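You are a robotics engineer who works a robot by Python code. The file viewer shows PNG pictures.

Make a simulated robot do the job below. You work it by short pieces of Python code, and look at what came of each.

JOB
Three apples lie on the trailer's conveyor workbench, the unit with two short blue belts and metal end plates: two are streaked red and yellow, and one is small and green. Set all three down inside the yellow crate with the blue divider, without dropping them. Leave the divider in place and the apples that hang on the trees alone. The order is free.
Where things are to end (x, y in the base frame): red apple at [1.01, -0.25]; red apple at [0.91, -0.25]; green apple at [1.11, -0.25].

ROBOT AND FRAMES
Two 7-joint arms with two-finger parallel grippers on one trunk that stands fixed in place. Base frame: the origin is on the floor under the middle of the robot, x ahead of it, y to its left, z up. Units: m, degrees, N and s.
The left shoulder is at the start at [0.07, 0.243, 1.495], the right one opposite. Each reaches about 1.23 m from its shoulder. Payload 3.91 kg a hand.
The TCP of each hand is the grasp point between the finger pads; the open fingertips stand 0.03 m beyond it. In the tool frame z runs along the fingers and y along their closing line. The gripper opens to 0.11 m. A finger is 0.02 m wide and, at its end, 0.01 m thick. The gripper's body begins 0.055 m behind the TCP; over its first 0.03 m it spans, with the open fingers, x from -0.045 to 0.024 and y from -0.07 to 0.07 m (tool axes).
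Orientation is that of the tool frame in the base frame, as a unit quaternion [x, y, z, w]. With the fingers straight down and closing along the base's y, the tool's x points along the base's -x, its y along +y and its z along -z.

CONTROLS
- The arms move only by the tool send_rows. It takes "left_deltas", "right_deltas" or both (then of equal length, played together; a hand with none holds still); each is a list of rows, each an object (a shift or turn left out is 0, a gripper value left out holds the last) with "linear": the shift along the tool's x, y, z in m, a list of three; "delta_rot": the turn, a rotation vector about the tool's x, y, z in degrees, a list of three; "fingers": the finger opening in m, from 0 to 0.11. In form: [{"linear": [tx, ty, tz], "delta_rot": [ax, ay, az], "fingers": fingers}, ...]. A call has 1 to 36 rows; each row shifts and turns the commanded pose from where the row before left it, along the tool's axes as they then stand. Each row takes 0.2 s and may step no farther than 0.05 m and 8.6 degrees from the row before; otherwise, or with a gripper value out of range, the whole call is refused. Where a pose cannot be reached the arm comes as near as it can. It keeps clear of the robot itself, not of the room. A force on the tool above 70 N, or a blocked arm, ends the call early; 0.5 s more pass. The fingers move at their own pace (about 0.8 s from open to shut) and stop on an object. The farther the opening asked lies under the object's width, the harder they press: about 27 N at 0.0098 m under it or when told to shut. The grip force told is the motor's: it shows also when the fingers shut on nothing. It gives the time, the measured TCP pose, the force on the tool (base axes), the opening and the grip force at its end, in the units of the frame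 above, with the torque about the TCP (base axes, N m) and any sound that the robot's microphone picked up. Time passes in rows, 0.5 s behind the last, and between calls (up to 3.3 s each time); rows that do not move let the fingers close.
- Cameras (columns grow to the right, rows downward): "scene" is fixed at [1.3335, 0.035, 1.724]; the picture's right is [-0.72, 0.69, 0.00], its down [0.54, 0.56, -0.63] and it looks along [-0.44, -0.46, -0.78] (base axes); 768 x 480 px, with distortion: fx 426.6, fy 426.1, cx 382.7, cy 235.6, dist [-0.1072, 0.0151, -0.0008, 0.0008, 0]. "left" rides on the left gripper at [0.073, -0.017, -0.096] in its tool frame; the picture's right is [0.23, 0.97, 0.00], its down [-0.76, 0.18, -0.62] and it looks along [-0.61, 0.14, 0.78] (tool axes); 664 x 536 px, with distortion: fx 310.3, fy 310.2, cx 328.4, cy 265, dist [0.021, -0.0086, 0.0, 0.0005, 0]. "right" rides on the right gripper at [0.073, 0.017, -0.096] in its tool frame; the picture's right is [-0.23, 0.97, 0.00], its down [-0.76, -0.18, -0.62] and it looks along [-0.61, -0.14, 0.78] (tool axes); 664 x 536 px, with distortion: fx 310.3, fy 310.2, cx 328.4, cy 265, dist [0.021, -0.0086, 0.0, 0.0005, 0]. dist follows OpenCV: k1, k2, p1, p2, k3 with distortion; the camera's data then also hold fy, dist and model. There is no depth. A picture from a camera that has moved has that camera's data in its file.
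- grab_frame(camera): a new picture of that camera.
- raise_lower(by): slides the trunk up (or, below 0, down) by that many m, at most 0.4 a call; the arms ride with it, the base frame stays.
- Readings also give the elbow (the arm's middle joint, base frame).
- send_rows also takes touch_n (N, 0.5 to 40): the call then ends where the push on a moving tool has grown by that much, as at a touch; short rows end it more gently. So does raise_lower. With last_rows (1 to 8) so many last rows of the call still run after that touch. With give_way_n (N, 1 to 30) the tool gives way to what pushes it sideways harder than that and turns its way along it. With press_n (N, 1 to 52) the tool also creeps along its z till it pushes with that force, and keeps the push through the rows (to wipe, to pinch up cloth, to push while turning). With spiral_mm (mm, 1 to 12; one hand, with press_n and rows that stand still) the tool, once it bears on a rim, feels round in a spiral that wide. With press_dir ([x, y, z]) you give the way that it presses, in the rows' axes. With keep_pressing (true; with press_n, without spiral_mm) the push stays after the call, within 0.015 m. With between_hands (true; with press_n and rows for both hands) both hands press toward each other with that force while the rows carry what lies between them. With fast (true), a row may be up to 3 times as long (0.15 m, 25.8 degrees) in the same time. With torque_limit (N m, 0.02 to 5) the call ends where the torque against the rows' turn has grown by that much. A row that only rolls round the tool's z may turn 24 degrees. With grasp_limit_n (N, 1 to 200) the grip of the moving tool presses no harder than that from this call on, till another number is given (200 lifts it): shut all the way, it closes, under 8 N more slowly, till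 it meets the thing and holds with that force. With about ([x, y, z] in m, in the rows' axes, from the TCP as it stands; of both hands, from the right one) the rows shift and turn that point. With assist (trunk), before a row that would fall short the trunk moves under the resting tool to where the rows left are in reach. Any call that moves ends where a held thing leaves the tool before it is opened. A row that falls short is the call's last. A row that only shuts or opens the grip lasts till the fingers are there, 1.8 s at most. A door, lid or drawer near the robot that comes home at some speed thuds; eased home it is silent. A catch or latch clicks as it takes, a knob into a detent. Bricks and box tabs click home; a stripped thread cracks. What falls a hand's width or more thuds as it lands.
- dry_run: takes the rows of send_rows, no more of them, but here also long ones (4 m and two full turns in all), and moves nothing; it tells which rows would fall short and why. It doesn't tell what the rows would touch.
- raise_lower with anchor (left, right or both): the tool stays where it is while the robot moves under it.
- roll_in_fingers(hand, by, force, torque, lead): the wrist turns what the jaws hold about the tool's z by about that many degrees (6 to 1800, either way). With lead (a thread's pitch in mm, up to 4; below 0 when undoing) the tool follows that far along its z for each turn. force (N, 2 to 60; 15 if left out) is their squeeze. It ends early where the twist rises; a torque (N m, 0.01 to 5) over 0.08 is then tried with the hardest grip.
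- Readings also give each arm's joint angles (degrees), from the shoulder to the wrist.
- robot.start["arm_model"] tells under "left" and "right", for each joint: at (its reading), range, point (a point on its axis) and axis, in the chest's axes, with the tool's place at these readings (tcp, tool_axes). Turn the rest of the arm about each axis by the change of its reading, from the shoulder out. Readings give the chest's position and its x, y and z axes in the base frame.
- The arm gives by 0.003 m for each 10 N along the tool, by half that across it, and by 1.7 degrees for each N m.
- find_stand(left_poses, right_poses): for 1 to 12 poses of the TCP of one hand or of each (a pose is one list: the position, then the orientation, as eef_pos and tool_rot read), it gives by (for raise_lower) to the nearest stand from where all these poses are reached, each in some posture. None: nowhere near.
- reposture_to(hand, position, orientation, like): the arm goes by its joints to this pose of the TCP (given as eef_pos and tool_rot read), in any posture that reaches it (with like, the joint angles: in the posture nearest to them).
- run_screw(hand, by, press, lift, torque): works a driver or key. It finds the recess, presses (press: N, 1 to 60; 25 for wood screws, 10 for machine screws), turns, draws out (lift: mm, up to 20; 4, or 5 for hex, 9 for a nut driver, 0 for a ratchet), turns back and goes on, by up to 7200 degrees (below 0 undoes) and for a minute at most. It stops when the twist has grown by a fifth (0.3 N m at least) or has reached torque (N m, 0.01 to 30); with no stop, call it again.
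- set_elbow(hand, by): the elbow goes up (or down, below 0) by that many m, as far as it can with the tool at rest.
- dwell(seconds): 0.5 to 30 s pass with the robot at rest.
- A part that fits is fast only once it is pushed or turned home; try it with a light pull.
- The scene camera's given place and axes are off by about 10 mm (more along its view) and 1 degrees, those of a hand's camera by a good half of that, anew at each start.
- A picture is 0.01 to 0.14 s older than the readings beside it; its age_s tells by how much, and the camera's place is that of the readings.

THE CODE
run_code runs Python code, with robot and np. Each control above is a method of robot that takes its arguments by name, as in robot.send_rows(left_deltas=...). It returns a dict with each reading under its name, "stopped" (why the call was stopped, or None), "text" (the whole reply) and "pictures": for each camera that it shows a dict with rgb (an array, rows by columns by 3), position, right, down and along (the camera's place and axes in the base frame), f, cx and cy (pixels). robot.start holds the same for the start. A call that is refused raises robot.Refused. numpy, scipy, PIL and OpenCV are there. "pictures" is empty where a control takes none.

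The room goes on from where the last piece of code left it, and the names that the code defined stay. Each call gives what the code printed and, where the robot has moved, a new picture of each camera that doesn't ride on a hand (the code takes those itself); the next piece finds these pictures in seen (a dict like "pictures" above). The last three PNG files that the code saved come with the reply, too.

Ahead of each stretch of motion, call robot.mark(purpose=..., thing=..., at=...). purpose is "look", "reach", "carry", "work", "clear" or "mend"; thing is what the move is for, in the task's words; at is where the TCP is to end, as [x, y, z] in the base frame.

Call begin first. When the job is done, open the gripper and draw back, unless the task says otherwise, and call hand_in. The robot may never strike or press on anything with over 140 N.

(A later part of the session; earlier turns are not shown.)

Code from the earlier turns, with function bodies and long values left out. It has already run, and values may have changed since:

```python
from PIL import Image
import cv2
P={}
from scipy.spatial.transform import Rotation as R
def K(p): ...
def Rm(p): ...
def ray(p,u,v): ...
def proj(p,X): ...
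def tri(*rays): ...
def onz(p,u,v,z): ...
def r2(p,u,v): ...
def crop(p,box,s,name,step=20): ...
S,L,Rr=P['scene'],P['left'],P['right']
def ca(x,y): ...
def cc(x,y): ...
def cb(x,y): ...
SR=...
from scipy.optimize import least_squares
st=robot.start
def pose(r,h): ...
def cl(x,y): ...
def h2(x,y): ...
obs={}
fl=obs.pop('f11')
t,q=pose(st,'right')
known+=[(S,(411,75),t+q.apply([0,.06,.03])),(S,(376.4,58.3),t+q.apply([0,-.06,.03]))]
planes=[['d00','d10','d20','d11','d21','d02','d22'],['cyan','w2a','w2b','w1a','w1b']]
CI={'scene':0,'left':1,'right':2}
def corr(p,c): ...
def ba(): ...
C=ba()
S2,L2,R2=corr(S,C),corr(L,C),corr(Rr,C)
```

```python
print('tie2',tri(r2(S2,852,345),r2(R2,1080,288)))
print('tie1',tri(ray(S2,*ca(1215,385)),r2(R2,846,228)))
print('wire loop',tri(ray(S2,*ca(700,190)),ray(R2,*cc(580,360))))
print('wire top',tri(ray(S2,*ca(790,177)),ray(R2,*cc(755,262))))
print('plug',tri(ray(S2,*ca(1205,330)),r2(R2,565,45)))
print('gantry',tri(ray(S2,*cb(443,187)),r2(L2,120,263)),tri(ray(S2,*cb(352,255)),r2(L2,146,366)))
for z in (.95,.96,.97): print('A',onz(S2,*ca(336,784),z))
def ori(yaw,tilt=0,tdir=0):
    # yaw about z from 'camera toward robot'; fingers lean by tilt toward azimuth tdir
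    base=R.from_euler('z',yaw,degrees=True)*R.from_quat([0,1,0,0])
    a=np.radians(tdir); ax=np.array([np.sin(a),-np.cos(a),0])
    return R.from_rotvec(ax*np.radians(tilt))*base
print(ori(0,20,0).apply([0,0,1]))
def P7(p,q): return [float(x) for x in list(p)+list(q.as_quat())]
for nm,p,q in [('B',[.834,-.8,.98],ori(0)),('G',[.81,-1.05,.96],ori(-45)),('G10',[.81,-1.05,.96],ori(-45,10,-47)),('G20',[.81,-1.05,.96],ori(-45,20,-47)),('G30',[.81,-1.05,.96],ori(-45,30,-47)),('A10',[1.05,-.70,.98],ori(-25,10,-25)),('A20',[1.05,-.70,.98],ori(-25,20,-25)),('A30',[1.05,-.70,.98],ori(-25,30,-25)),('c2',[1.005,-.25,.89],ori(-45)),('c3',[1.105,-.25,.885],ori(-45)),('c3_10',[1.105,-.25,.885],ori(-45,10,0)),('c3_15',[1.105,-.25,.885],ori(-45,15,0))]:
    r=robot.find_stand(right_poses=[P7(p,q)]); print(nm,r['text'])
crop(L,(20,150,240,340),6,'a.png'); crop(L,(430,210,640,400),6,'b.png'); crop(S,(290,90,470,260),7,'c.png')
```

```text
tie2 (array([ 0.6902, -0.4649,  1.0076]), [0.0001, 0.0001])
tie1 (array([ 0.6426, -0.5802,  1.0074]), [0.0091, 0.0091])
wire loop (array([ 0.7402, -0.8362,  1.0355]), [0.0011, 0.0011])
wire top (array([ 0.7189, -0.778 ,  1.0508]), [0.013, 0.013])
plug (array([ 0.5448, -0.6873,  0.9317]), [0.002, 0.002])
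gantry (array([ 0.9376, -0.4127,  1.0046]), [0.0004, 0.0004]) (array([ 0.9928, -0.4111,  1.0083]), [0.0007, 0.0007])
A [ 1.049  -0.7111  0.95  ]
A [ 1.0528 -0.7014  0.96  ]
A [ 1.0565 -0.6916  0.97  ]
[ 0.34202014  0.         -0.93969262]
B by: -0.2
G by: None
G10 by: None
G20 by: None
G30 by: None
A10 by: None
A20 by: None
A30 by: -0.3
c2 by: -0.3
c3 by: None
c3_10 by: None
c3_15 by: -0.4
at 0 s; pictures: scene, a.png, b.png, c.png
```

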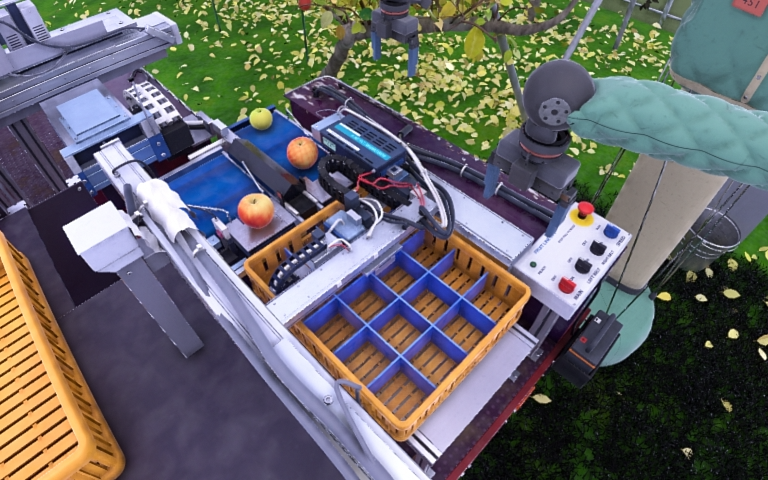

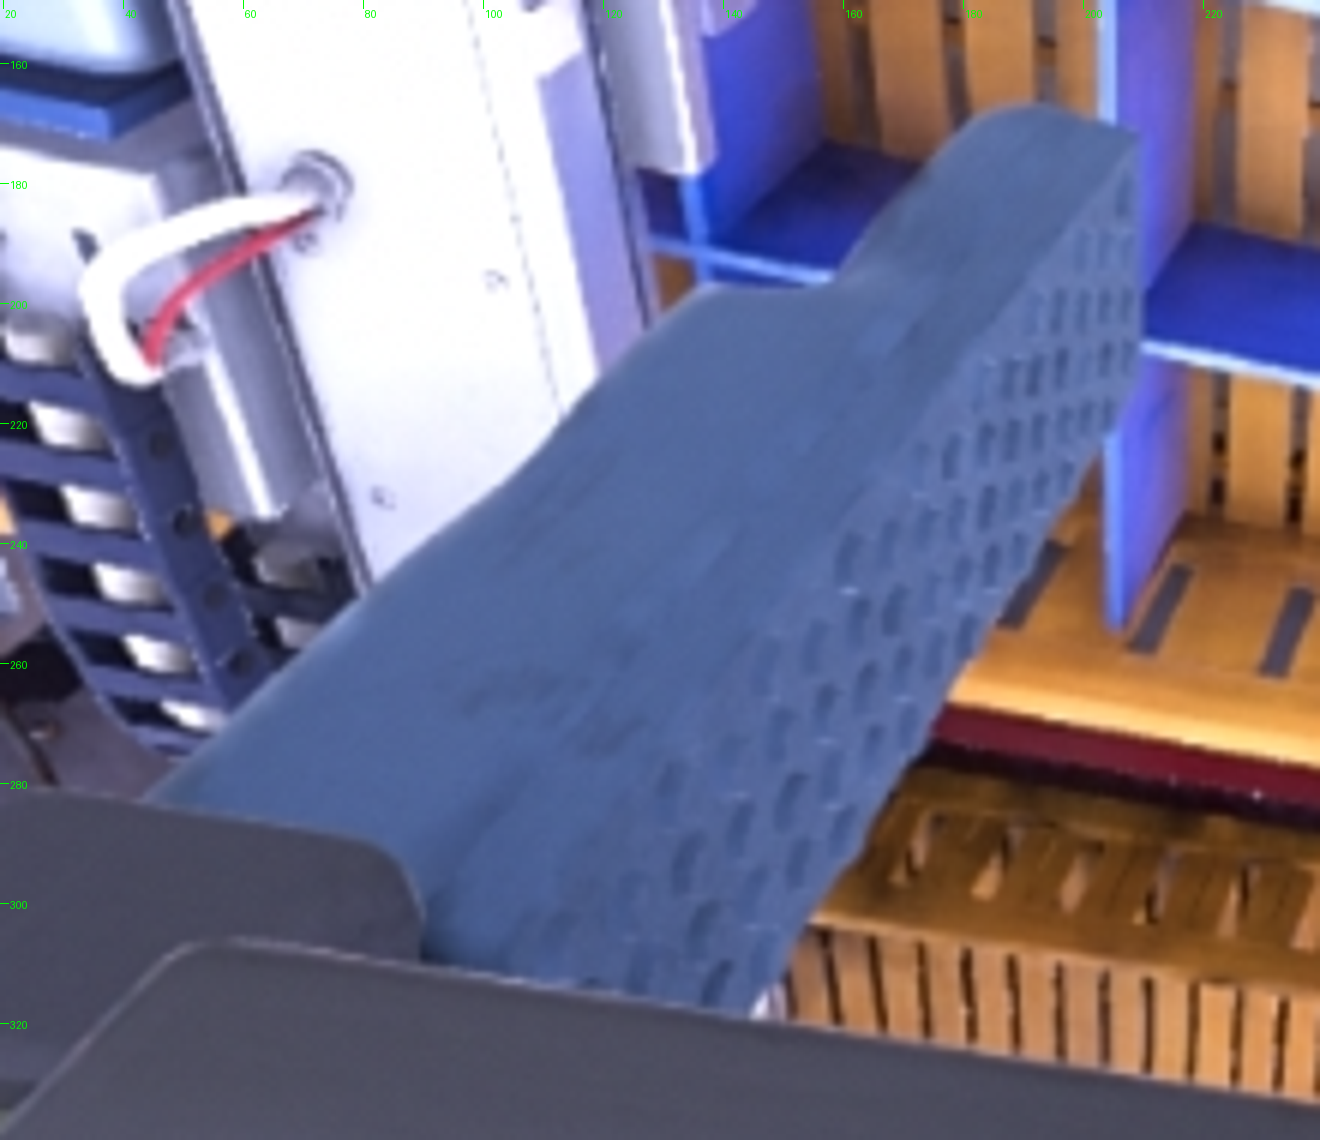

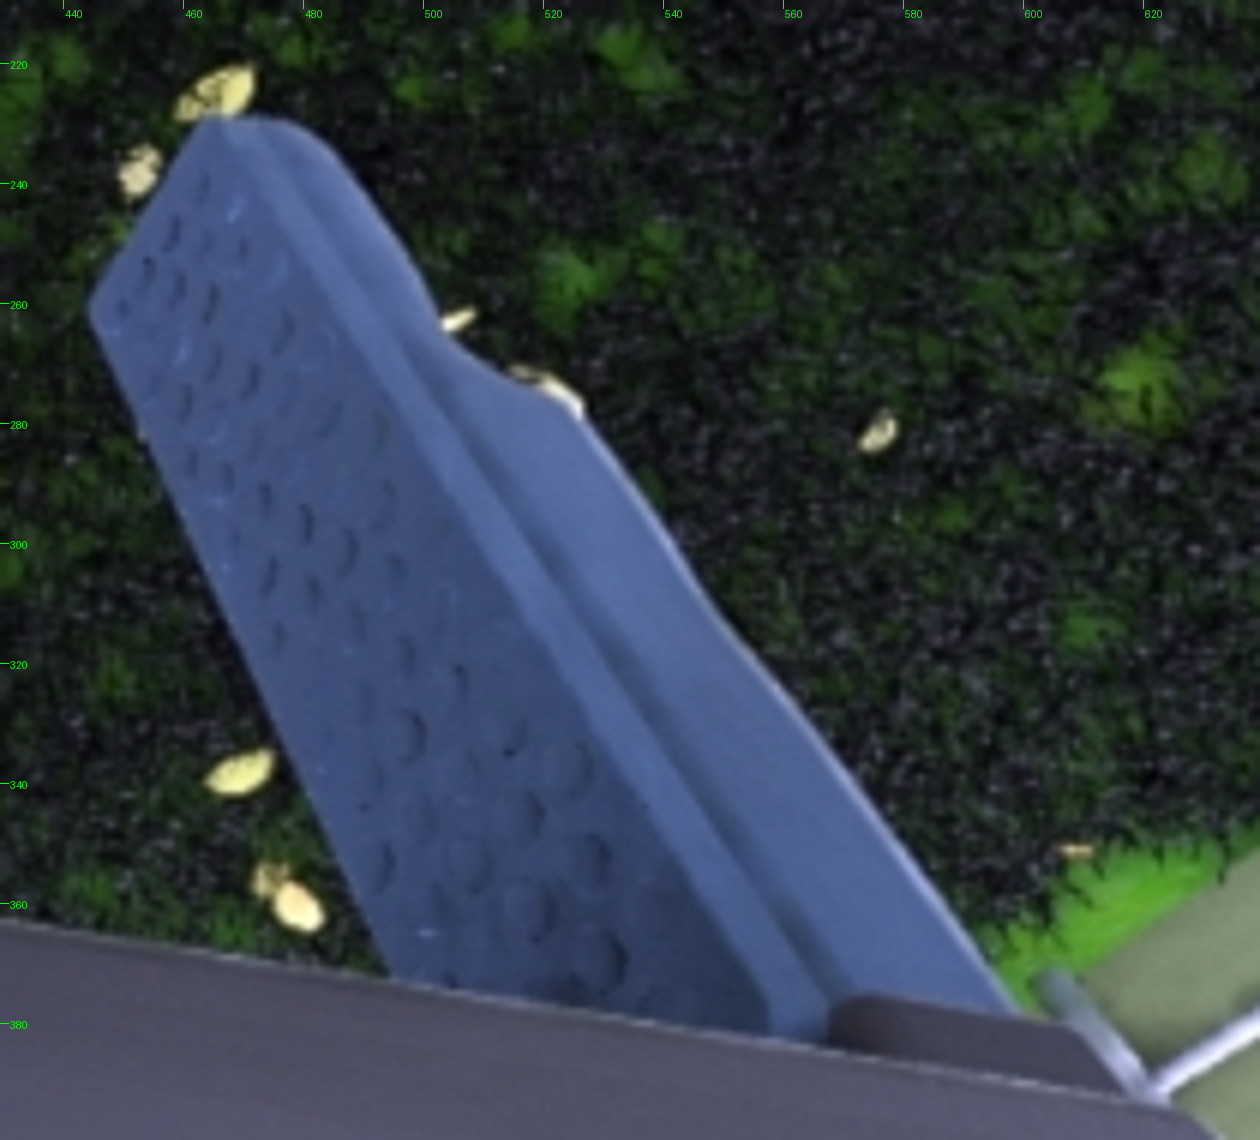

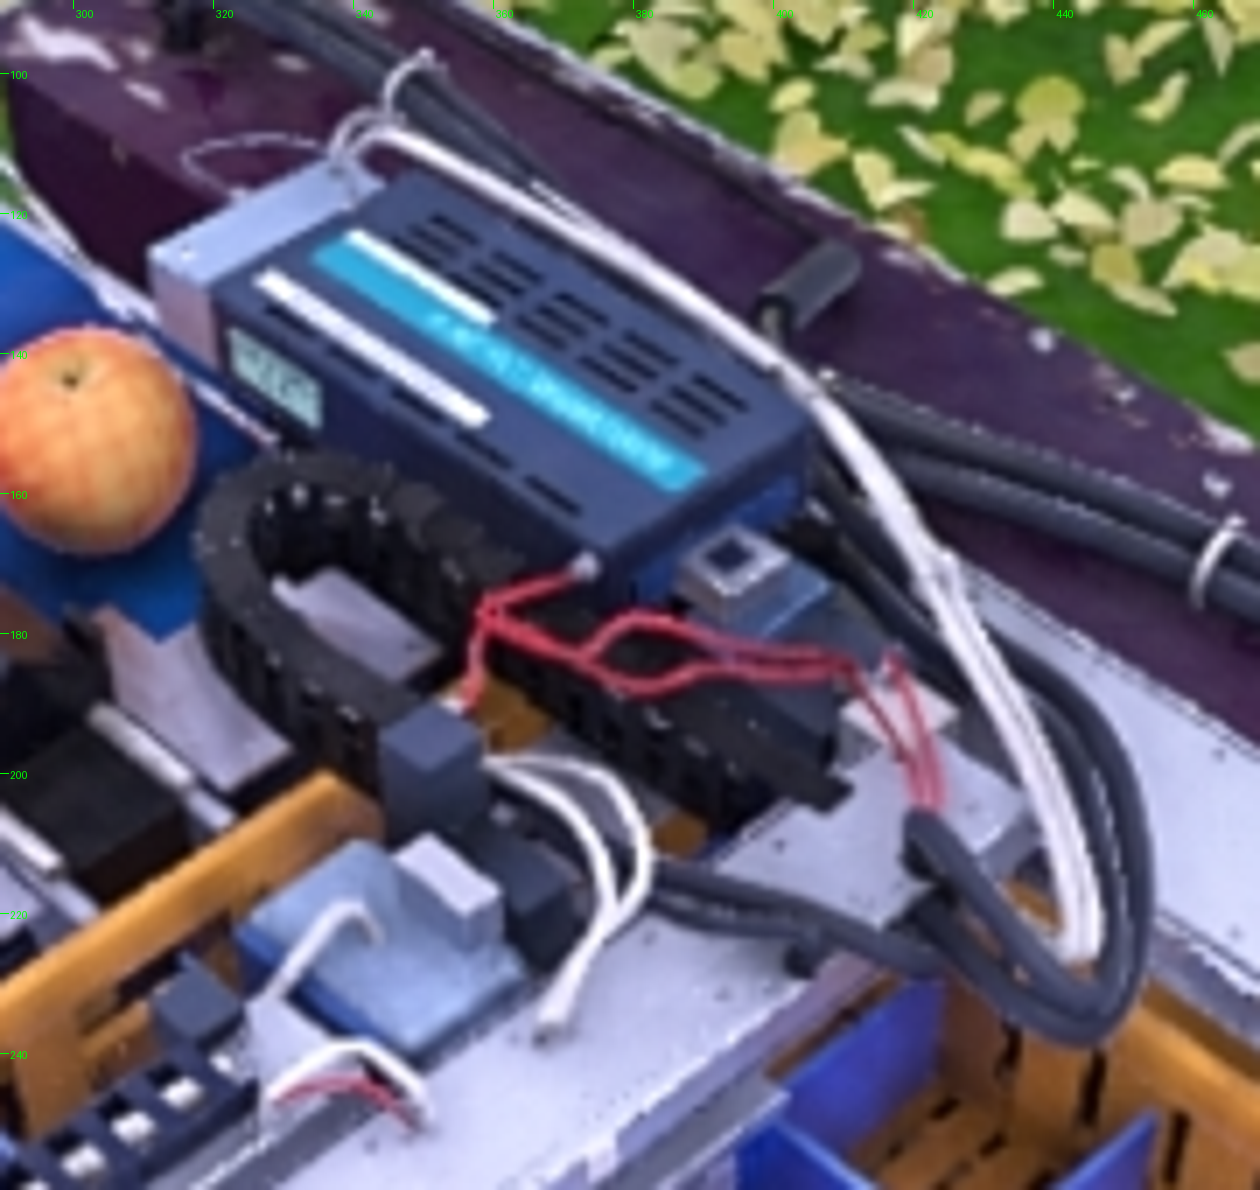

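```python
def tool_pt(p,uv,axis,val):
    t,q=p['tool'];o,d=ray(p,*uv);o=q.inv().apply(o-t);d=q.inv().apply(d)
    return (o+d*(val-o[axis])/d[axis]).round(4)
for xy in [(1137,132),(1030,103),(965,125),(835,285),(700,287),(520,462),(380,580),(145,797),(560,900)]:
    print(xy,tool_pt(L,(20+xy[0]/6-.5,150+xy[1]/6-.5),0,.01))
for xy in [(205,118),(290,122),(330,150),(450,340),(570,402),(730,630),(1015,1010),(770,1030)]:
    print(xy,tool_pt(L,(430+xy[0]/6-.5,210+xy[1]/6-.5),0,.01))
AM=st['arm_model']
def fk(h,j,chest=None,axes=None):
    m=AM[h]; pts=np.array(m['point']+[m['tcp']]);ax=np.array(m['axis']);T=np.array(m['tool_axes'])
    for i in range(7):
        r=R.from_rotvec(ax[i]/np.linalg.norm(ax[i])*np.radians(j[i]-m['at'][i])).as_matrix()
        pts[i+1:]=(pts[i+1:]-pts[i])@r.T+pts[i]; ax[i+1:]=ax[i+1:]@r.T; T=T@r.T
    A=np.array(st['chest axes'] if axes is None else axes); c=np.array(st['chest position'] if chest is None else chest)
    return pts@A+c,R.from_matrix((T@A).T)
j=st['right_joint angles'];print(fk('right',j)[0].round(4))
for e in [2,5,10,15,20,25,30,40]:
    jj=list(j);jj[3]=e;p=fk('right',jj)[0];print(e,np.linalg.norm(p[5]-p[1]).round(4))
def row(p0,q0,p1,q1,f=None):
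    d={'linear':[float(x) for x in q0.inv().apply(np.array(p1)-p0)],'delta_rot':[float(x) for x in (q0.inv()*q1).as_rotvec(degrees=True)]}
    if f is not None:d['fingers']=float(f)
    return d
t,q=pose(st,'right')
for dz in [.2,.3]:
  for nm,p,qq in [('B',[.834,-.8,.98],ori(0)),('G20',[.81,-1.05,.96],ori(-45,20,-47)),('G30',[.81,-1.05,.96],ori(-45,30,-47)),('A20',[1.05,-.70,.98],ori(-25,20,-25)),('A30',[1.05,-.70,.98],ori(-25,30,-25)),('c2',[1.005,-.25,.89],ori(-45)),('c3_10',[1.105,-.25,.885],ori(-45,10,0)),('c3_15',[1.105,-.25,.885],ori(-45,15,0))]:
    r=robot.dry_run(right_deltas=[row(t,q,np.array(p)+[0,0,dz],qq)]); print(dz,nm,r['text'])
```

```text
(1137, 132) [ 0.01   -0.054   0.0337]
(1030, 103) [ 0.01   -0.0617  0.0346]
(965, 125) [ 0.01   -0.0641  0.0291]
(835, 285) [ 0.01   -0.063   0.0052]
(700, 287) [ 0.01   -0.069   0.0021]
(520, 462) [ 0.01   -0.0688 -0.0169]
(380, 580) [ 0.01   -0.0692 -0.0272]
(145, 797) [ 0.01   -0.0693 -0.0418]
(560, 900) [ 0.01   -0.0533 -0.0439]
(205, 118) [0.01   0.0649 0.0302]
(290, 122) [0.01   0.0733 0.0326]
(330, 150) [0.01   0.0753 0.0291]
(450, 340) [0.01   0.0738 0.0046]
(570, 402) [ 0.01    0.0804 -0.0003]
(730, 630) [ 0.01    0.0794 -0.021 ]
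(1015, 1010) [ 0.01    0.0793 -0.0456]
(770, 1030) [ 0.01    0.0637 -0.0488]
[[ 0.0696 -0.1567  1.4968]
 [ 0.0695 -0.2433  1.4968]
 [ 0.0735 -0.4041  1.4752]
 [ 0.12   -0.7781  1.4234]
 [ 0.2831 -0.7613  1.4196]
 [ 0.6044 -0.6518  1.4225]
 [ 0.6046 -0.652   1.3675]
 [ 0.6053 -0.6523  1.2325]]
2 1.0411
5 1.0423
10 1.0425
15 1.0408
20 1.0371
25 1.0315
30 1.0238
40 1.0028
0.2 B every row is in reach
0.2 G20 every row is in reach
0.2 G30 every row is in reach
0.2 A20 every row is in reach
0.2 A30 every row is in reach
0.2 c2 every row is in reach
0.2 c3_10 every row is in reach
0.2 c3_15 every row is in reach
0.3 B every row is in reach
0.3 G20 every row is in reach
0.3 G30 every row is in reach
0.3 A20 every row is in reach
0.3 A30 every row is in reach
0.3 c2 every row is in reach
0.3 c3_10 every row is in reach
0.3 c3_15 every row is in reach
at 0 s; pictures: scene
```

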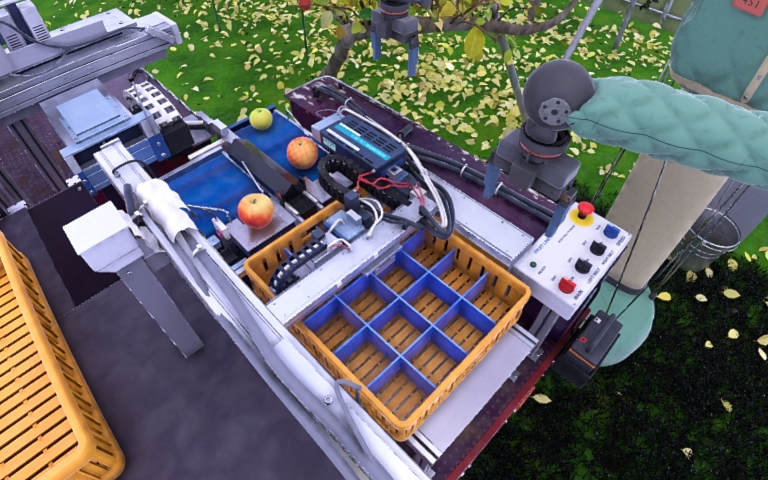

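```python
crop(Rr,(40,195,240,375),6,'a.png'); crop(Rr,(440,135,660,315),6,'b.png')
```

```text
at 0 s; pictures: a.png, b.png
```

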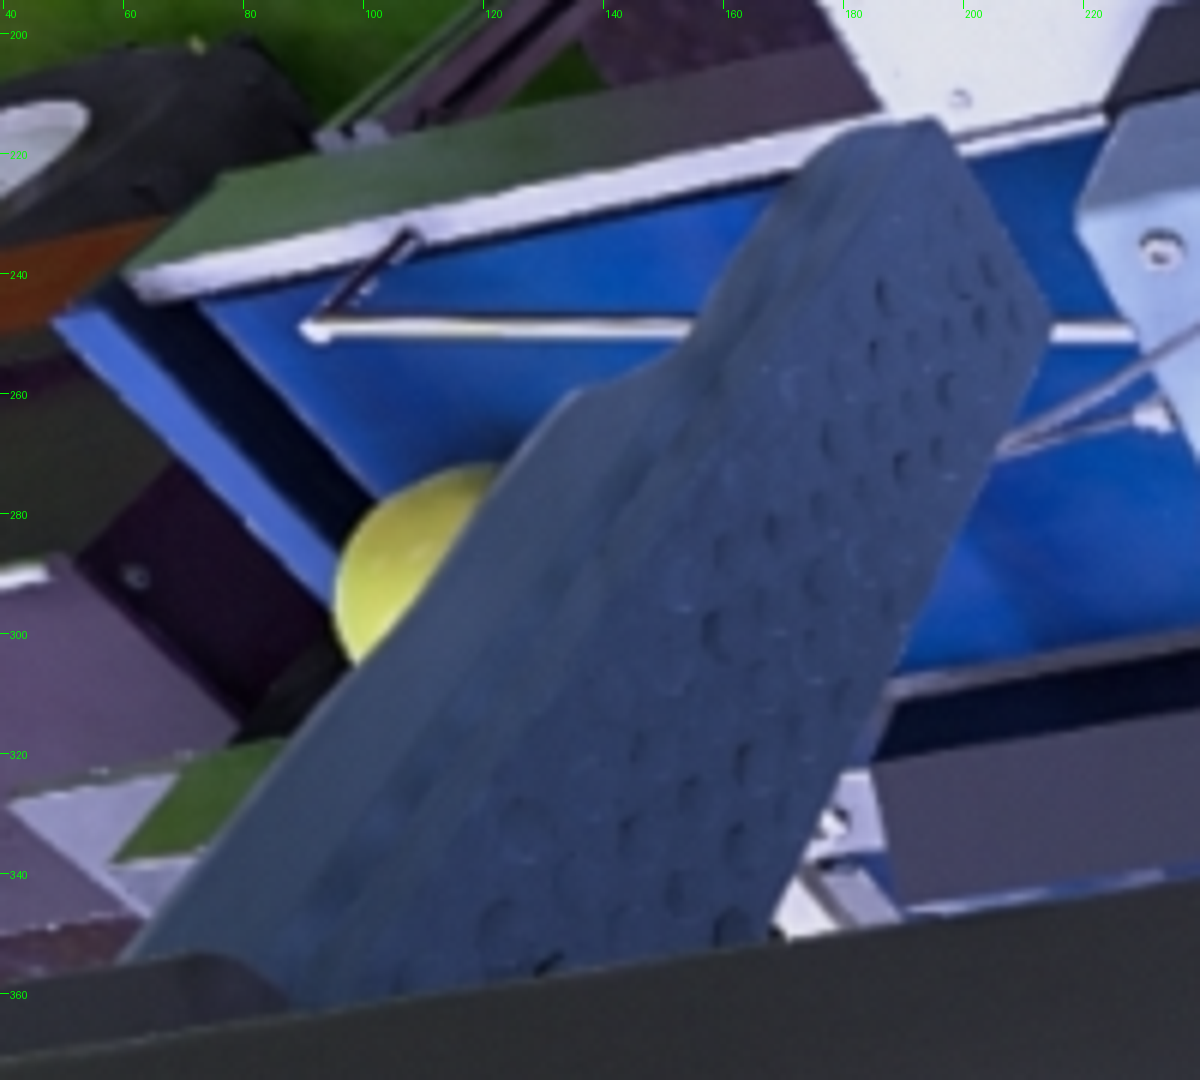

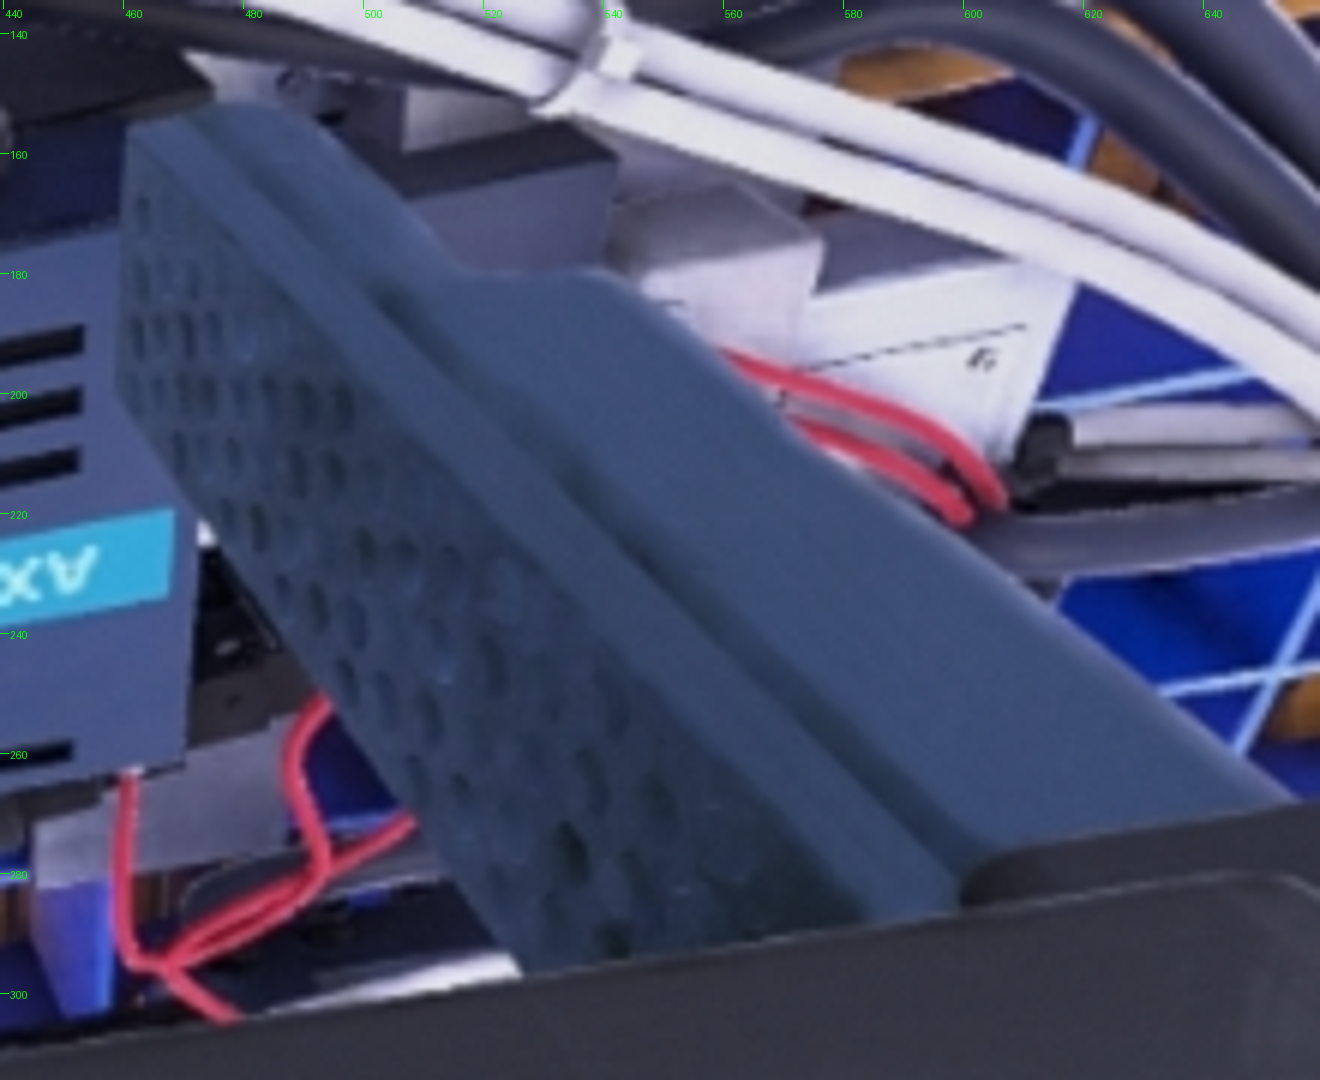

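```python
def cr(box,s): return lambda x,y:(box[0]+x/s-.5,box[1]+y/s-.5)
ra,rb,la,lb=cr((40,195),6),cr((440,135),6),cr((20,150),6),cr((430,210),6)
# (picture, uv, sx, sy, is_tip)
fing=[(Rr,ra(932,117),1,-1,1),(Rr,ra(1054,315),-1,-1,1),(Rr,ra(768,930),-1,-1,0),(Rr,rb(127,125),1,1,1),(Rr,rb(114,392),-1,1,1),(Rr,rb(520,968),-1,1,0),(Rr,rb(868,912),1,1,0),
      (L,la(1137,132),1,-1,1),(L,la(1142,375),-1,-1,1),(L,la(752,1012),-1,-1,0),(L,lb(205,118),1,1,1),(L,lb(88,305),-1,1,1),(L,lb(392,975),-1,1,0),(L,lb(768,1020),1,1,0)]
if 'd22' in obs: obs.pop('d22'); planes[0].remove('d22')
def ba(verbose=True):
    names=list(obs)
    X0=np.array([tri(*[ray(p,*uv) for p,uv in obs[k]])[0] for k in names])
    sig=np.r_[.008,.008,.015,[np.radians(.8)]*3,[.005]*3,[np.radians(.5)]*3,[.005]*3,[np.radians(.5)]*3]
    def ff(x):
        c=x[:18];w,g,zt=x[18:21]+[.01,.055,.03];r=[]
        for p,uv,sx,sy,tip in fing:
            t,q=p['tool'];p2=corr(p,c)
            if tip: r.append((proj(p2,t+q.apply([sx*w,sy*g,zt]))[0]-uv)/1.)
            else:
                o,d=ray(p2,*uv);n=np.cross(d,q.apply([0,0,1]));n/=np.linalg.norm(n)
                r.append([n@(t+q.apply([sx*w,sy*g,0])-o)/.0005])
        return np.concatenate(r)
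    def f(x):
        c=x[:18];X=x[21:].reshape(-1,3);r=[c/sig,x[18:21]/[.001,.001,.002],ff(x)]
        cache={}
        def co(p):
            if id(p) not in cache: cache[id(p)]=corr(p,c)
            return cache[id(p)]
        for k,Xi in zip(names,X):
            for p,uv in obs[k]: r.append((proj(co(p),Xi)[0]-uv)/.7)
        for p,uv,Xi in known: r.append((proj(co(p),Xi)[0]-uv)/1.)
        for pl in planes:
            z=np.array([X[names.index(k),2] for k in pl]); r.append((z-z.mean())/.001)
        return np.concatenate(r)
    s=least_squares(f,np.r_[np.zeros(21),X0.ravel()],loss='soft_l1',x_scale=.01,max_nfev=40)
    c=s.x[:18]; print('cost',s.cost,s.x[18:21].round(4),ff(s.x).round(1)); print(c.reshape(3,6)[:,:3].round(4),np.degrees(c.reshape(3,6)[:,3:]).round(2))
    for k,Xi in zip(names,s.x[21:].reshape(-1,3)): print(k,Xi.round(4),[np.round(proj(corr(p,c),Xi)[0]-uv,1).tolist() for p,uv in obs[k]])
    return c
C=ba()
S2,L2,R2=corr(S,C),corr(L,C),corr(Rr,C)
print('floor',tri(ray(S2,*fl[0][1]),ray(L2,*fl[1][1])))
print('B',tri(ray(S2,*ca(614,437)),ray(R2,*cc(843,410))))
print('G',tri(ray(S2,*ca(366,233)),ray(R2,*cc(235,450))))
for xy in [(127,125),(250,100),(290,112),(450,272),(610,272),(810,445),(1290,795)]: print(tool_pt(R2,rb(*xy),0,.01))
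```

```text
cost 10.12572011349318 [-0.0004  0.0011 -0.0008] [ 0.4 -0.2 -0.1  1.3 -0.4 -0.3  0.1  0.2 -0.5  0.3 -0.3  0.5  0.2 -0.1
  0.6 -0.5 -0.1 -1.  -0.1  0.2  0.2 -0. ]
[[ 0.0003  0.0061 -0.0012]
 [-0.0049 -0.0011  0.0052]
 [-0.0007  0.0037  0.0087]] [[-1.04 -0.42 -0.58]
 [ 0.27  0.2   0.6 ]
 [ 0.56 -0.23  0.14]]
box xmax ymin [ 0.7965 -0.7551  1.0398] [[-0.2, -0.1], [0.1, -0.1]]
cyan [ 0.758  -0.7392  1.0419] [[-0.2, -0.2], [0.1, -0.1]]
w2a [ 0.779  -0.7424  1.0418] [[0.0, -0.2], [0.0, 0.0]]
w2b [ 0.7788 -0.6176  1.0421] [[0.1, 0.2], [-0.1, -0.0]]
w1a [ 0.7359 -0.7395  1.0418] [[-0.1, -0.2], [0.1, 0.0]]
w1b [ 0.7363 -0.6602  1.042 ] [[-0.0, 0.1], [-0.0, -0.0]]
screw [ 0.7873 -0.7804  1.0374] [[-0.2, -0.2], [0.1, -0.1]]
stem [ 0.8382 -0.7925  0.9955] [[0.8, 0.6], [-0.2, 0.3]]
rod [ 0.7313 -1.0212  0.9567] [[-0.3, -0.4], [0.1, -0.1]]
plate corner [ 0.7955 -0.7911  1.0362] [[0.3, 0.3], [-0.1, 0.1]]
d00 [ 1.0529 -0.2004  0.9042] [[0.0, -0.4], [0.1, 0.2]]
d10 [ 0.953  -0.2005  0.9043] [[0.3, 0.0], [-0.2, 0.1]]
d20 [ 0.8541 -0.2012  0.9044] [[0.3, 0.1], [-0.2, 0.0]]
d11 [ 0.9539 -0.3008  0.9046] [[-0.2, 0.1], [0.1, -0.1]]
d21 [ 0.8546 -0.301   0.9045] [[-0.2, 0.1], [0.1, -0.1]]
d02 [ 1.0544 -0.4003  0.9046] [[-0.1, 0.2], [-0.0, -0.1]]
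floor (array([ 0.9542, -0.2989,  0.8321]), [0.0019, 0.0019])
B (array([ 0.8377, -0.7945,  0.9664]), [0.0008, 0.0008])
G (array([ 0.816 , -1.0436,  0.9506]), [0.001, 0.001])
[0.01   0.0559 0.0283]
[0.01   0.0632 0.0279]
[0.01   0.0645 0.0249]
[0.01   0.0636 0.0018]
[ 0.01    0.0697 -0.0015]
[ 0.01   0.069 -0.019]
[ 0.01    0.0699 -0.043 ]
at 0 s; pictures: none, as the robot has not moved
```

```python
crop(S,(280,0,640,130),4,'a.png')
for z in (1.0,1.05): print('panel',[onz(S2,*uv,z) for uv in [(632,237),(570,318),(512,268),(575,202)]])
for z in (1.0,1.03,1.06): print('loop',onz(L2,160,23,z),onz(L2,176,5,z),onz(S2,445,238,z))
t,q=pose(st,'left')
for z in (1.32,1.335,1.35): print('body',[onz(S2,460+x/5,40+y/5,z)-t for x,y in [(185,570),(500,742),(603,625)]])
crop(S,(60,120,330,400),4,'b.png')
```

```text
panel [array([0.5071, 0.0071, 1.    ]), array([0.7983, 0.0088, 1.    ]), array([ 0.7795, -0.1421,  1.    ]), array([ 0.5031, -0.145 ,  1.    ])]
panel [array([0.5647, 0.0093, 1.05  ]), array([0.8357, 0.0109, 1.05  ]), array([ 0.8182, -0.1295,  1.05  ]), array([ 0.561 , -0.1322,  1.05  ])]
loop [ 0.8227 -0.3057  1.    ] [ 0.8072 -0.2916  1.    ] [ 0.8172 -0.2947  1.    ]
loop [ 0.8191 -0.2932  1.03  ] [ 0.8049 -0.2803  1.03  ] [ 0.8389 -0.2808  1.03  ]
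loop [ 0.8154 -0.2806  1.06  ] [ 0.8026 -0.269   1.06  ] [ 0.8605 -0.2669  1.06  ]
body [array([ 0.0167, -0.0525,  0.074 ]), array([0.0141, 0.053 , 0.074 ]), array([-0.054,  0.049,  0.074])]
body [array([ 0.0343, -0.0437,  0.089 ]), array([0.0318, 0.0578, 0.089 ]), array([-0.0337,  0.054 ,  0.089 ])]
body [array([ 0.0518, -0.0349,  0.104 ]), array([0.0494, 0.0627, 0.104 ]), array([-0.0135,  0.0591,  0.104 ])]
at 0 s; pictures: a.png, b.png
```

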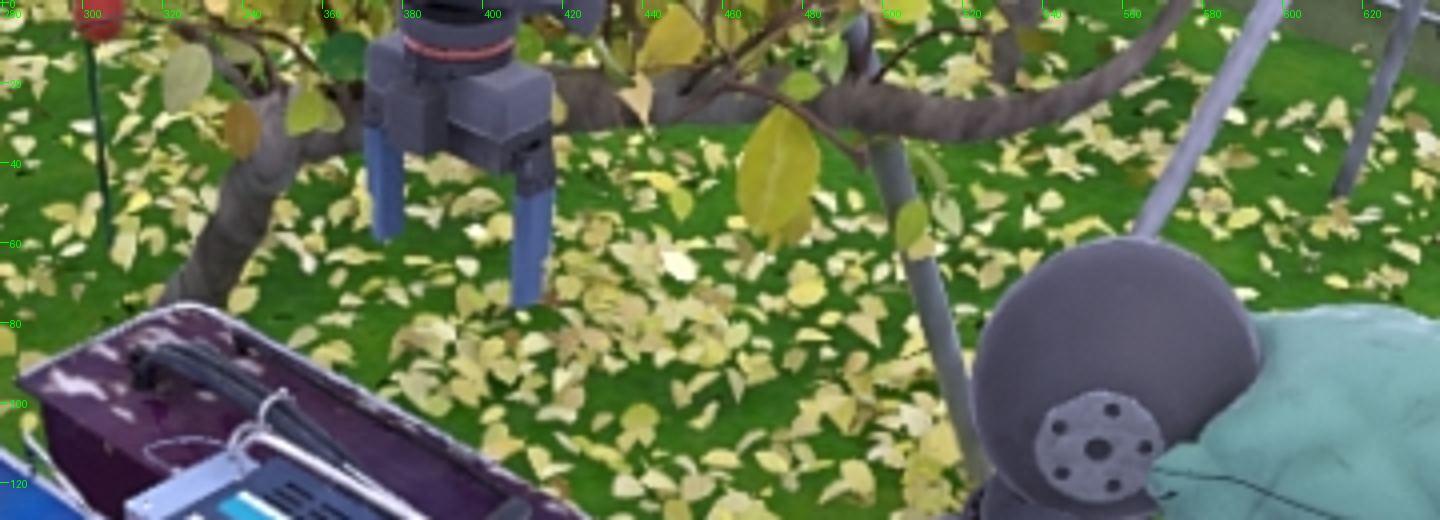

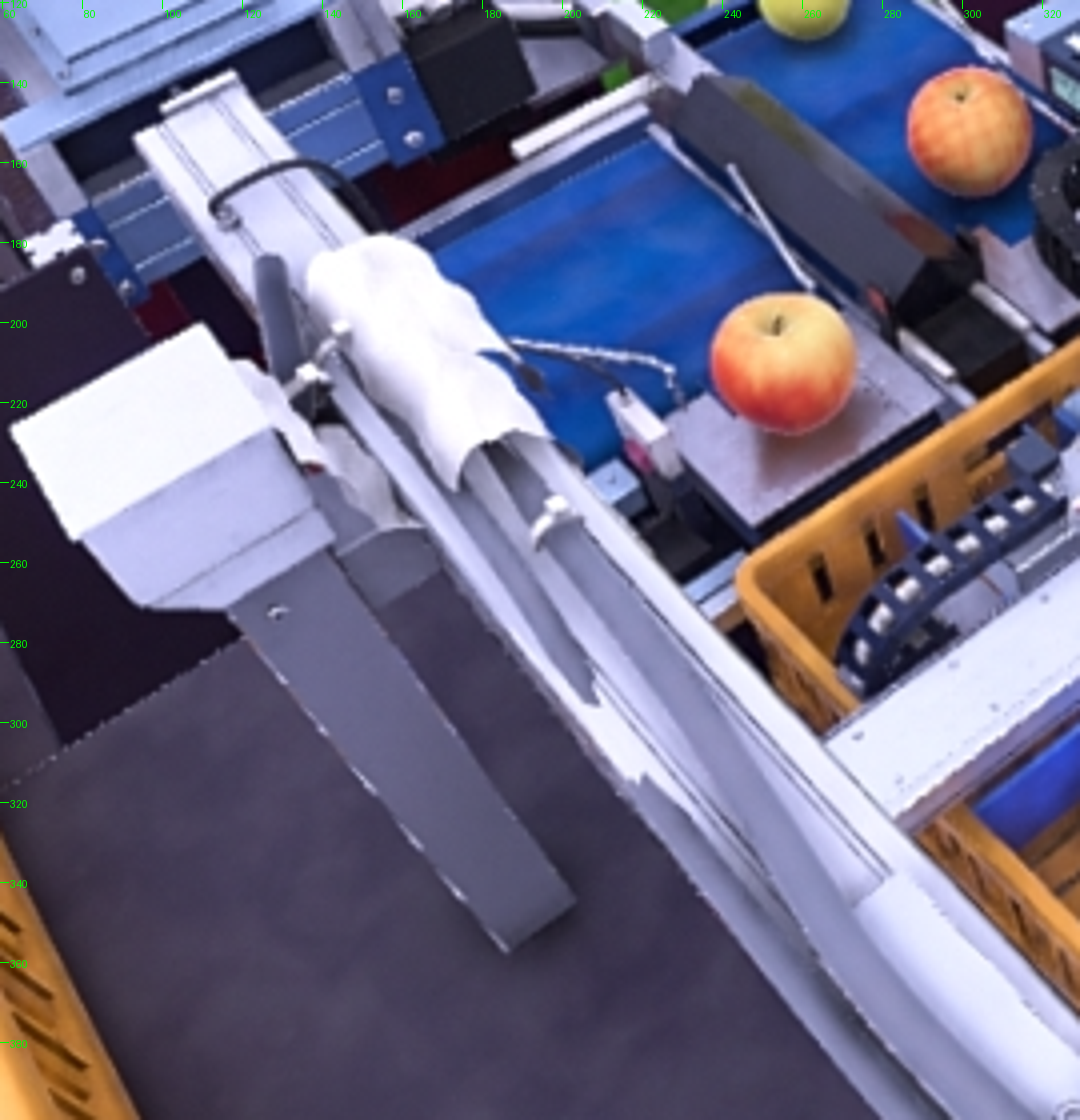

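```python
from scipy.spatial.transform import Slerp
cur=st
def path(h,wps,step=.04,rot=7.,blend=.04,n=None,f1=None,frange=(0,1),ease=True):
    p0,q0=pose(cur,h)
    ps=[p0]+[np.array(w[0],float) for w in wps]; qs=[q0]+[w[1] for w in wps]
    seg=[max(np.linalg.norm(ps[i+1]-ps[i]),np.degrees((qs[i].inv()*qs[i+1]).magnitude())/rot*step,1e-5) for i in range(len(wps))]
    s=np.r_[0,np.cumsum(seg)]; sl=Slerp(s,R.concatenate(qs)); ps=np.array(ps)
    lin=lambda u:np.array([np.interp(u,s,ps[:,k]) for k in range(3)])
    if n is None: n=int(np.ceil(s[-1]/step))+(2 if ease else 0)
    w=np.ones(n)
    if ease and n>=4: w[[0,-1]]=.33; w[[1,-2]]=.7
    u=np.clip(np.cumsum(w)/w.sum()*s[-1],0,s[-1])
    rows=[];pp,qq=p0,q0;f0=min(.11,cur[h+'_finger_gap'])
    for ui in u:
        b=min(blend,ui,s[-1]-ui); p=lin(np.linspace(ui-b,ui+b,15)).mean(1); q=sl(ui)
        f=None if f1 is None or ui/s[-1]<frange[0] else f1
        rows.append(row(pp,qq,p,q,f)); pp,qq=p,q
    return rows
def show(r):
    global cur; cur=r
    print({k:r[k] for k in ['stopped','time','right_eef_pos','right_tool_rot','right_force','right_ft_torque','right_finger_gap','right_gripper_force','right_elbow','right_joint angles','chest position'] if k in r})
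    for l in r['text'].split('\n'):
        if not l.startswith(('left_','right_','time','chest','trunk')): print('>>',l)
def snap(name,s=2,cam='right'):
    r=robot.grab_frame(camera=cam);p=r['pictures'][cam];p['cam']=cam
    if cam!='scene': p['tool']=pose(r if cam+'_eef_pos' in r else cur,cam)
    im=Image.fromarray(p['rgb']); im.resize((im.width*s,im.height*s),Image.LANCZOS).save(name); return p
rr=path('right',[([.836,-.796,1.29],ori(0))],n=11)
ll=path('left',[([.76,.20,1.25],ori(0))],n=11)
d=robot.dry_run(left_deltas=ll,right_deltas=rr)['text'];print(d)
if 'every row' in d:
    robot.mark(purpose='reach',thing='red apple on the near belt',at=[.836,-.796,1.09])
    show(robot.send_rows(left_deltas=ll,right_deltas=rr)); print(cur['left_eef_pos'],cur['left_elbow'])
    H1=snap('h1.png')
```

```text
every row is in reach
{'stopped': 'stopped in row 4 (right hand): the arm was blocked (forearm on something outside); the commanded pose is now the measured one', 'time': 1.2, 'right_eef_pos': [0.643, -0.6717, 1.232], 'right_tool_rot': [-0.003, 1.0, 0.002, -0.002], 'right_force': [0.4, 0.9, 0.3], 'right_ft_torque': [-0.03, 0.01, 0.03], 'right_finger_gap': 0.11, 'right_gripper_force': 0.1, 'right_elbow': [0.1425, -0.7678, 1.3811], 'right_joint angles': [17.7, 77.3, -14.5, 102.9, 78.8, -95.9, 15.6], 'chest position': [0.0138, -0.0056, 1.4953]}
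>> left joints allow a turn about the tool's z of: [50.0, -290.0]
>> right joints allow a turn about the tool's z of: [160.0, -180.0]
>> the right forearm leant on something, up to 30 N
>> stops so far: 1
>> stopped in row 4 (right hand): the arm was blocked (forearm on something outside); the commanded pose is now the measured one
[0.8386, -0.1022, 1.246] [0.5981, 0.3473, 1.4315]
at 1 s; pictures: scene, h1.png
```

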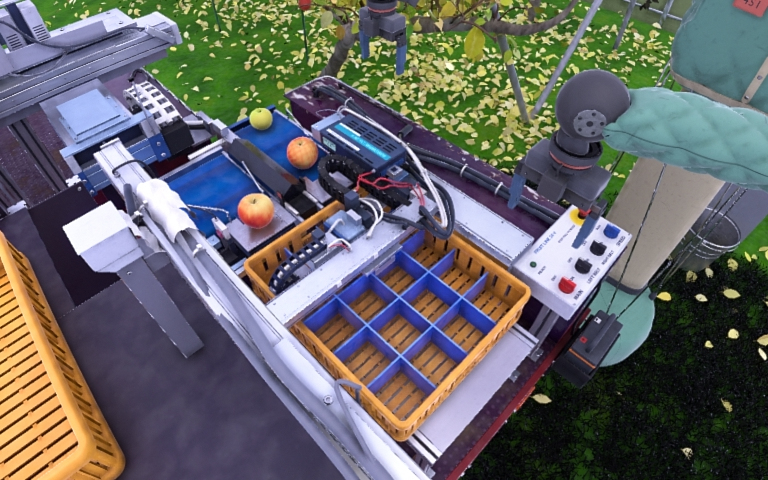

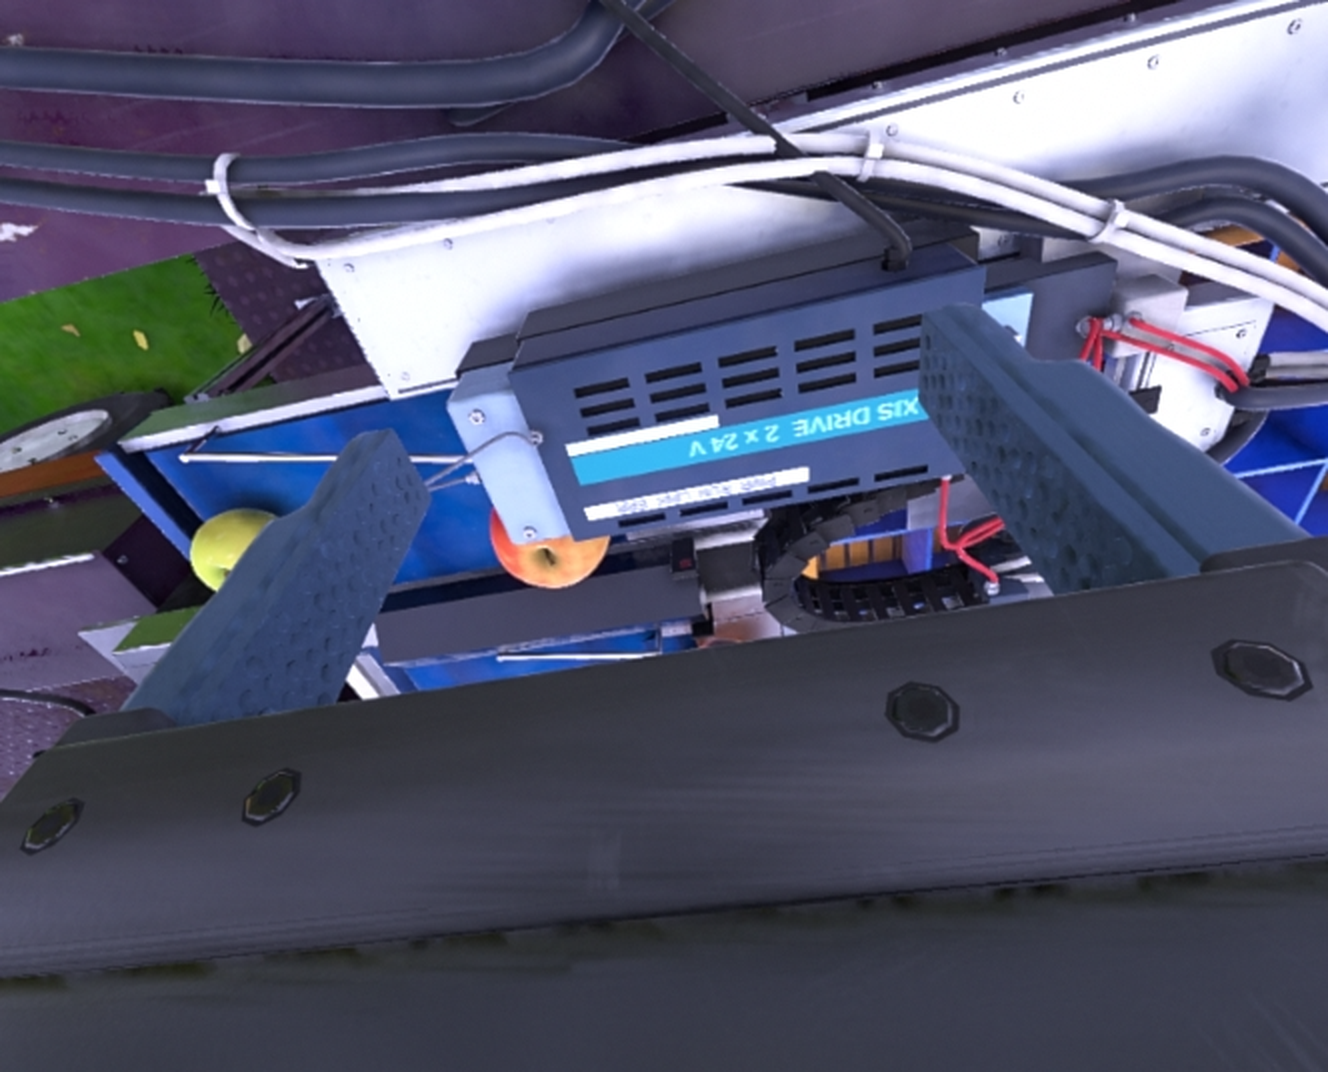

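```python
def look_q(az,el):
    a,e=np.radians([az,el]); z=np.array([np.cos(a)*np.cos(e),np.sin(a)*np.cos(e),np.sin(e)])
    x=np.array([0,0,1.])-z*z[2];x/=np.linalg.norm(x)
    return R.from_matrix(np.array([x,np.cross(z,x),z]).T)
def wrist_path(h,w1,q1,k=8):
    p0,q0=pose(cur,h);w0=p0-q0.apply([0,0,.19]);sl=Slerp([0,1],R.concatenate([q0,q1]))
    return [(w0+(np.array(w1)-w0)*u+sl(u).apply([0,0,.19]),sl(u)) for u in np.linspace(0,1,k+1)[1:]]
wp=wrist_path('left',[.80,0.0,1.40],look_q(-124,12))
ll=path('left',wp,blend=0)
d=robot.dry_run(left_deltas=ll)['text'];print(len(ll),d,wp[-1][0])
if 'every row' in d:
    robot.mark(purpose='look',thing='the unseen obstacle beside the right forearm',at=[float(x) for x in wp[-1][0]])
    show(robot.send_rows(left_deltas=ll)); print(cur['left_eef_pos'],cur['left_elbow'],cur['left_joint angles'])
    V1=snap('v1.png',cam='left')
```

```text
19 every row is in reach [ 0.69607509 -0.15407501  1.43950322]
{'stopped': None, 'time': 6.1, 'right_eef_pos': [0.6415, -0.6721, 1.2316], 'right_tool_rot': [-0.002, 1.0, 0.001, -0.002], 'right_force': [0.8, -0.3, -0.3], 'right_ft_torque': [0.01, -0.01, 0.03], 'right_finger_gap': 0.11, 'right_gripper_force': 0.0, 'right_elbow': [0.1436, -0.7679, 1.3852], 'right_joint angles': [17.6, 77.4, -14.5, 103.0, 78.9, -95.9, 15.8], 'chest position': [0.012, -0.0065, 1.493]}
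>> left joints allow a turn about the tool's z of: [120.0, -310.0]
>> the right forearm leant on something, up to 17 N
>> stops so far: 1
[0.6937, -0.1525, 1.4417] [0.5134, 0.3769, 1.2185] [55.5, 17.8, -51.3, 94.7, -32.6, 64.2, -68.6]
at 6 s; pictures: scene, v1.png
```

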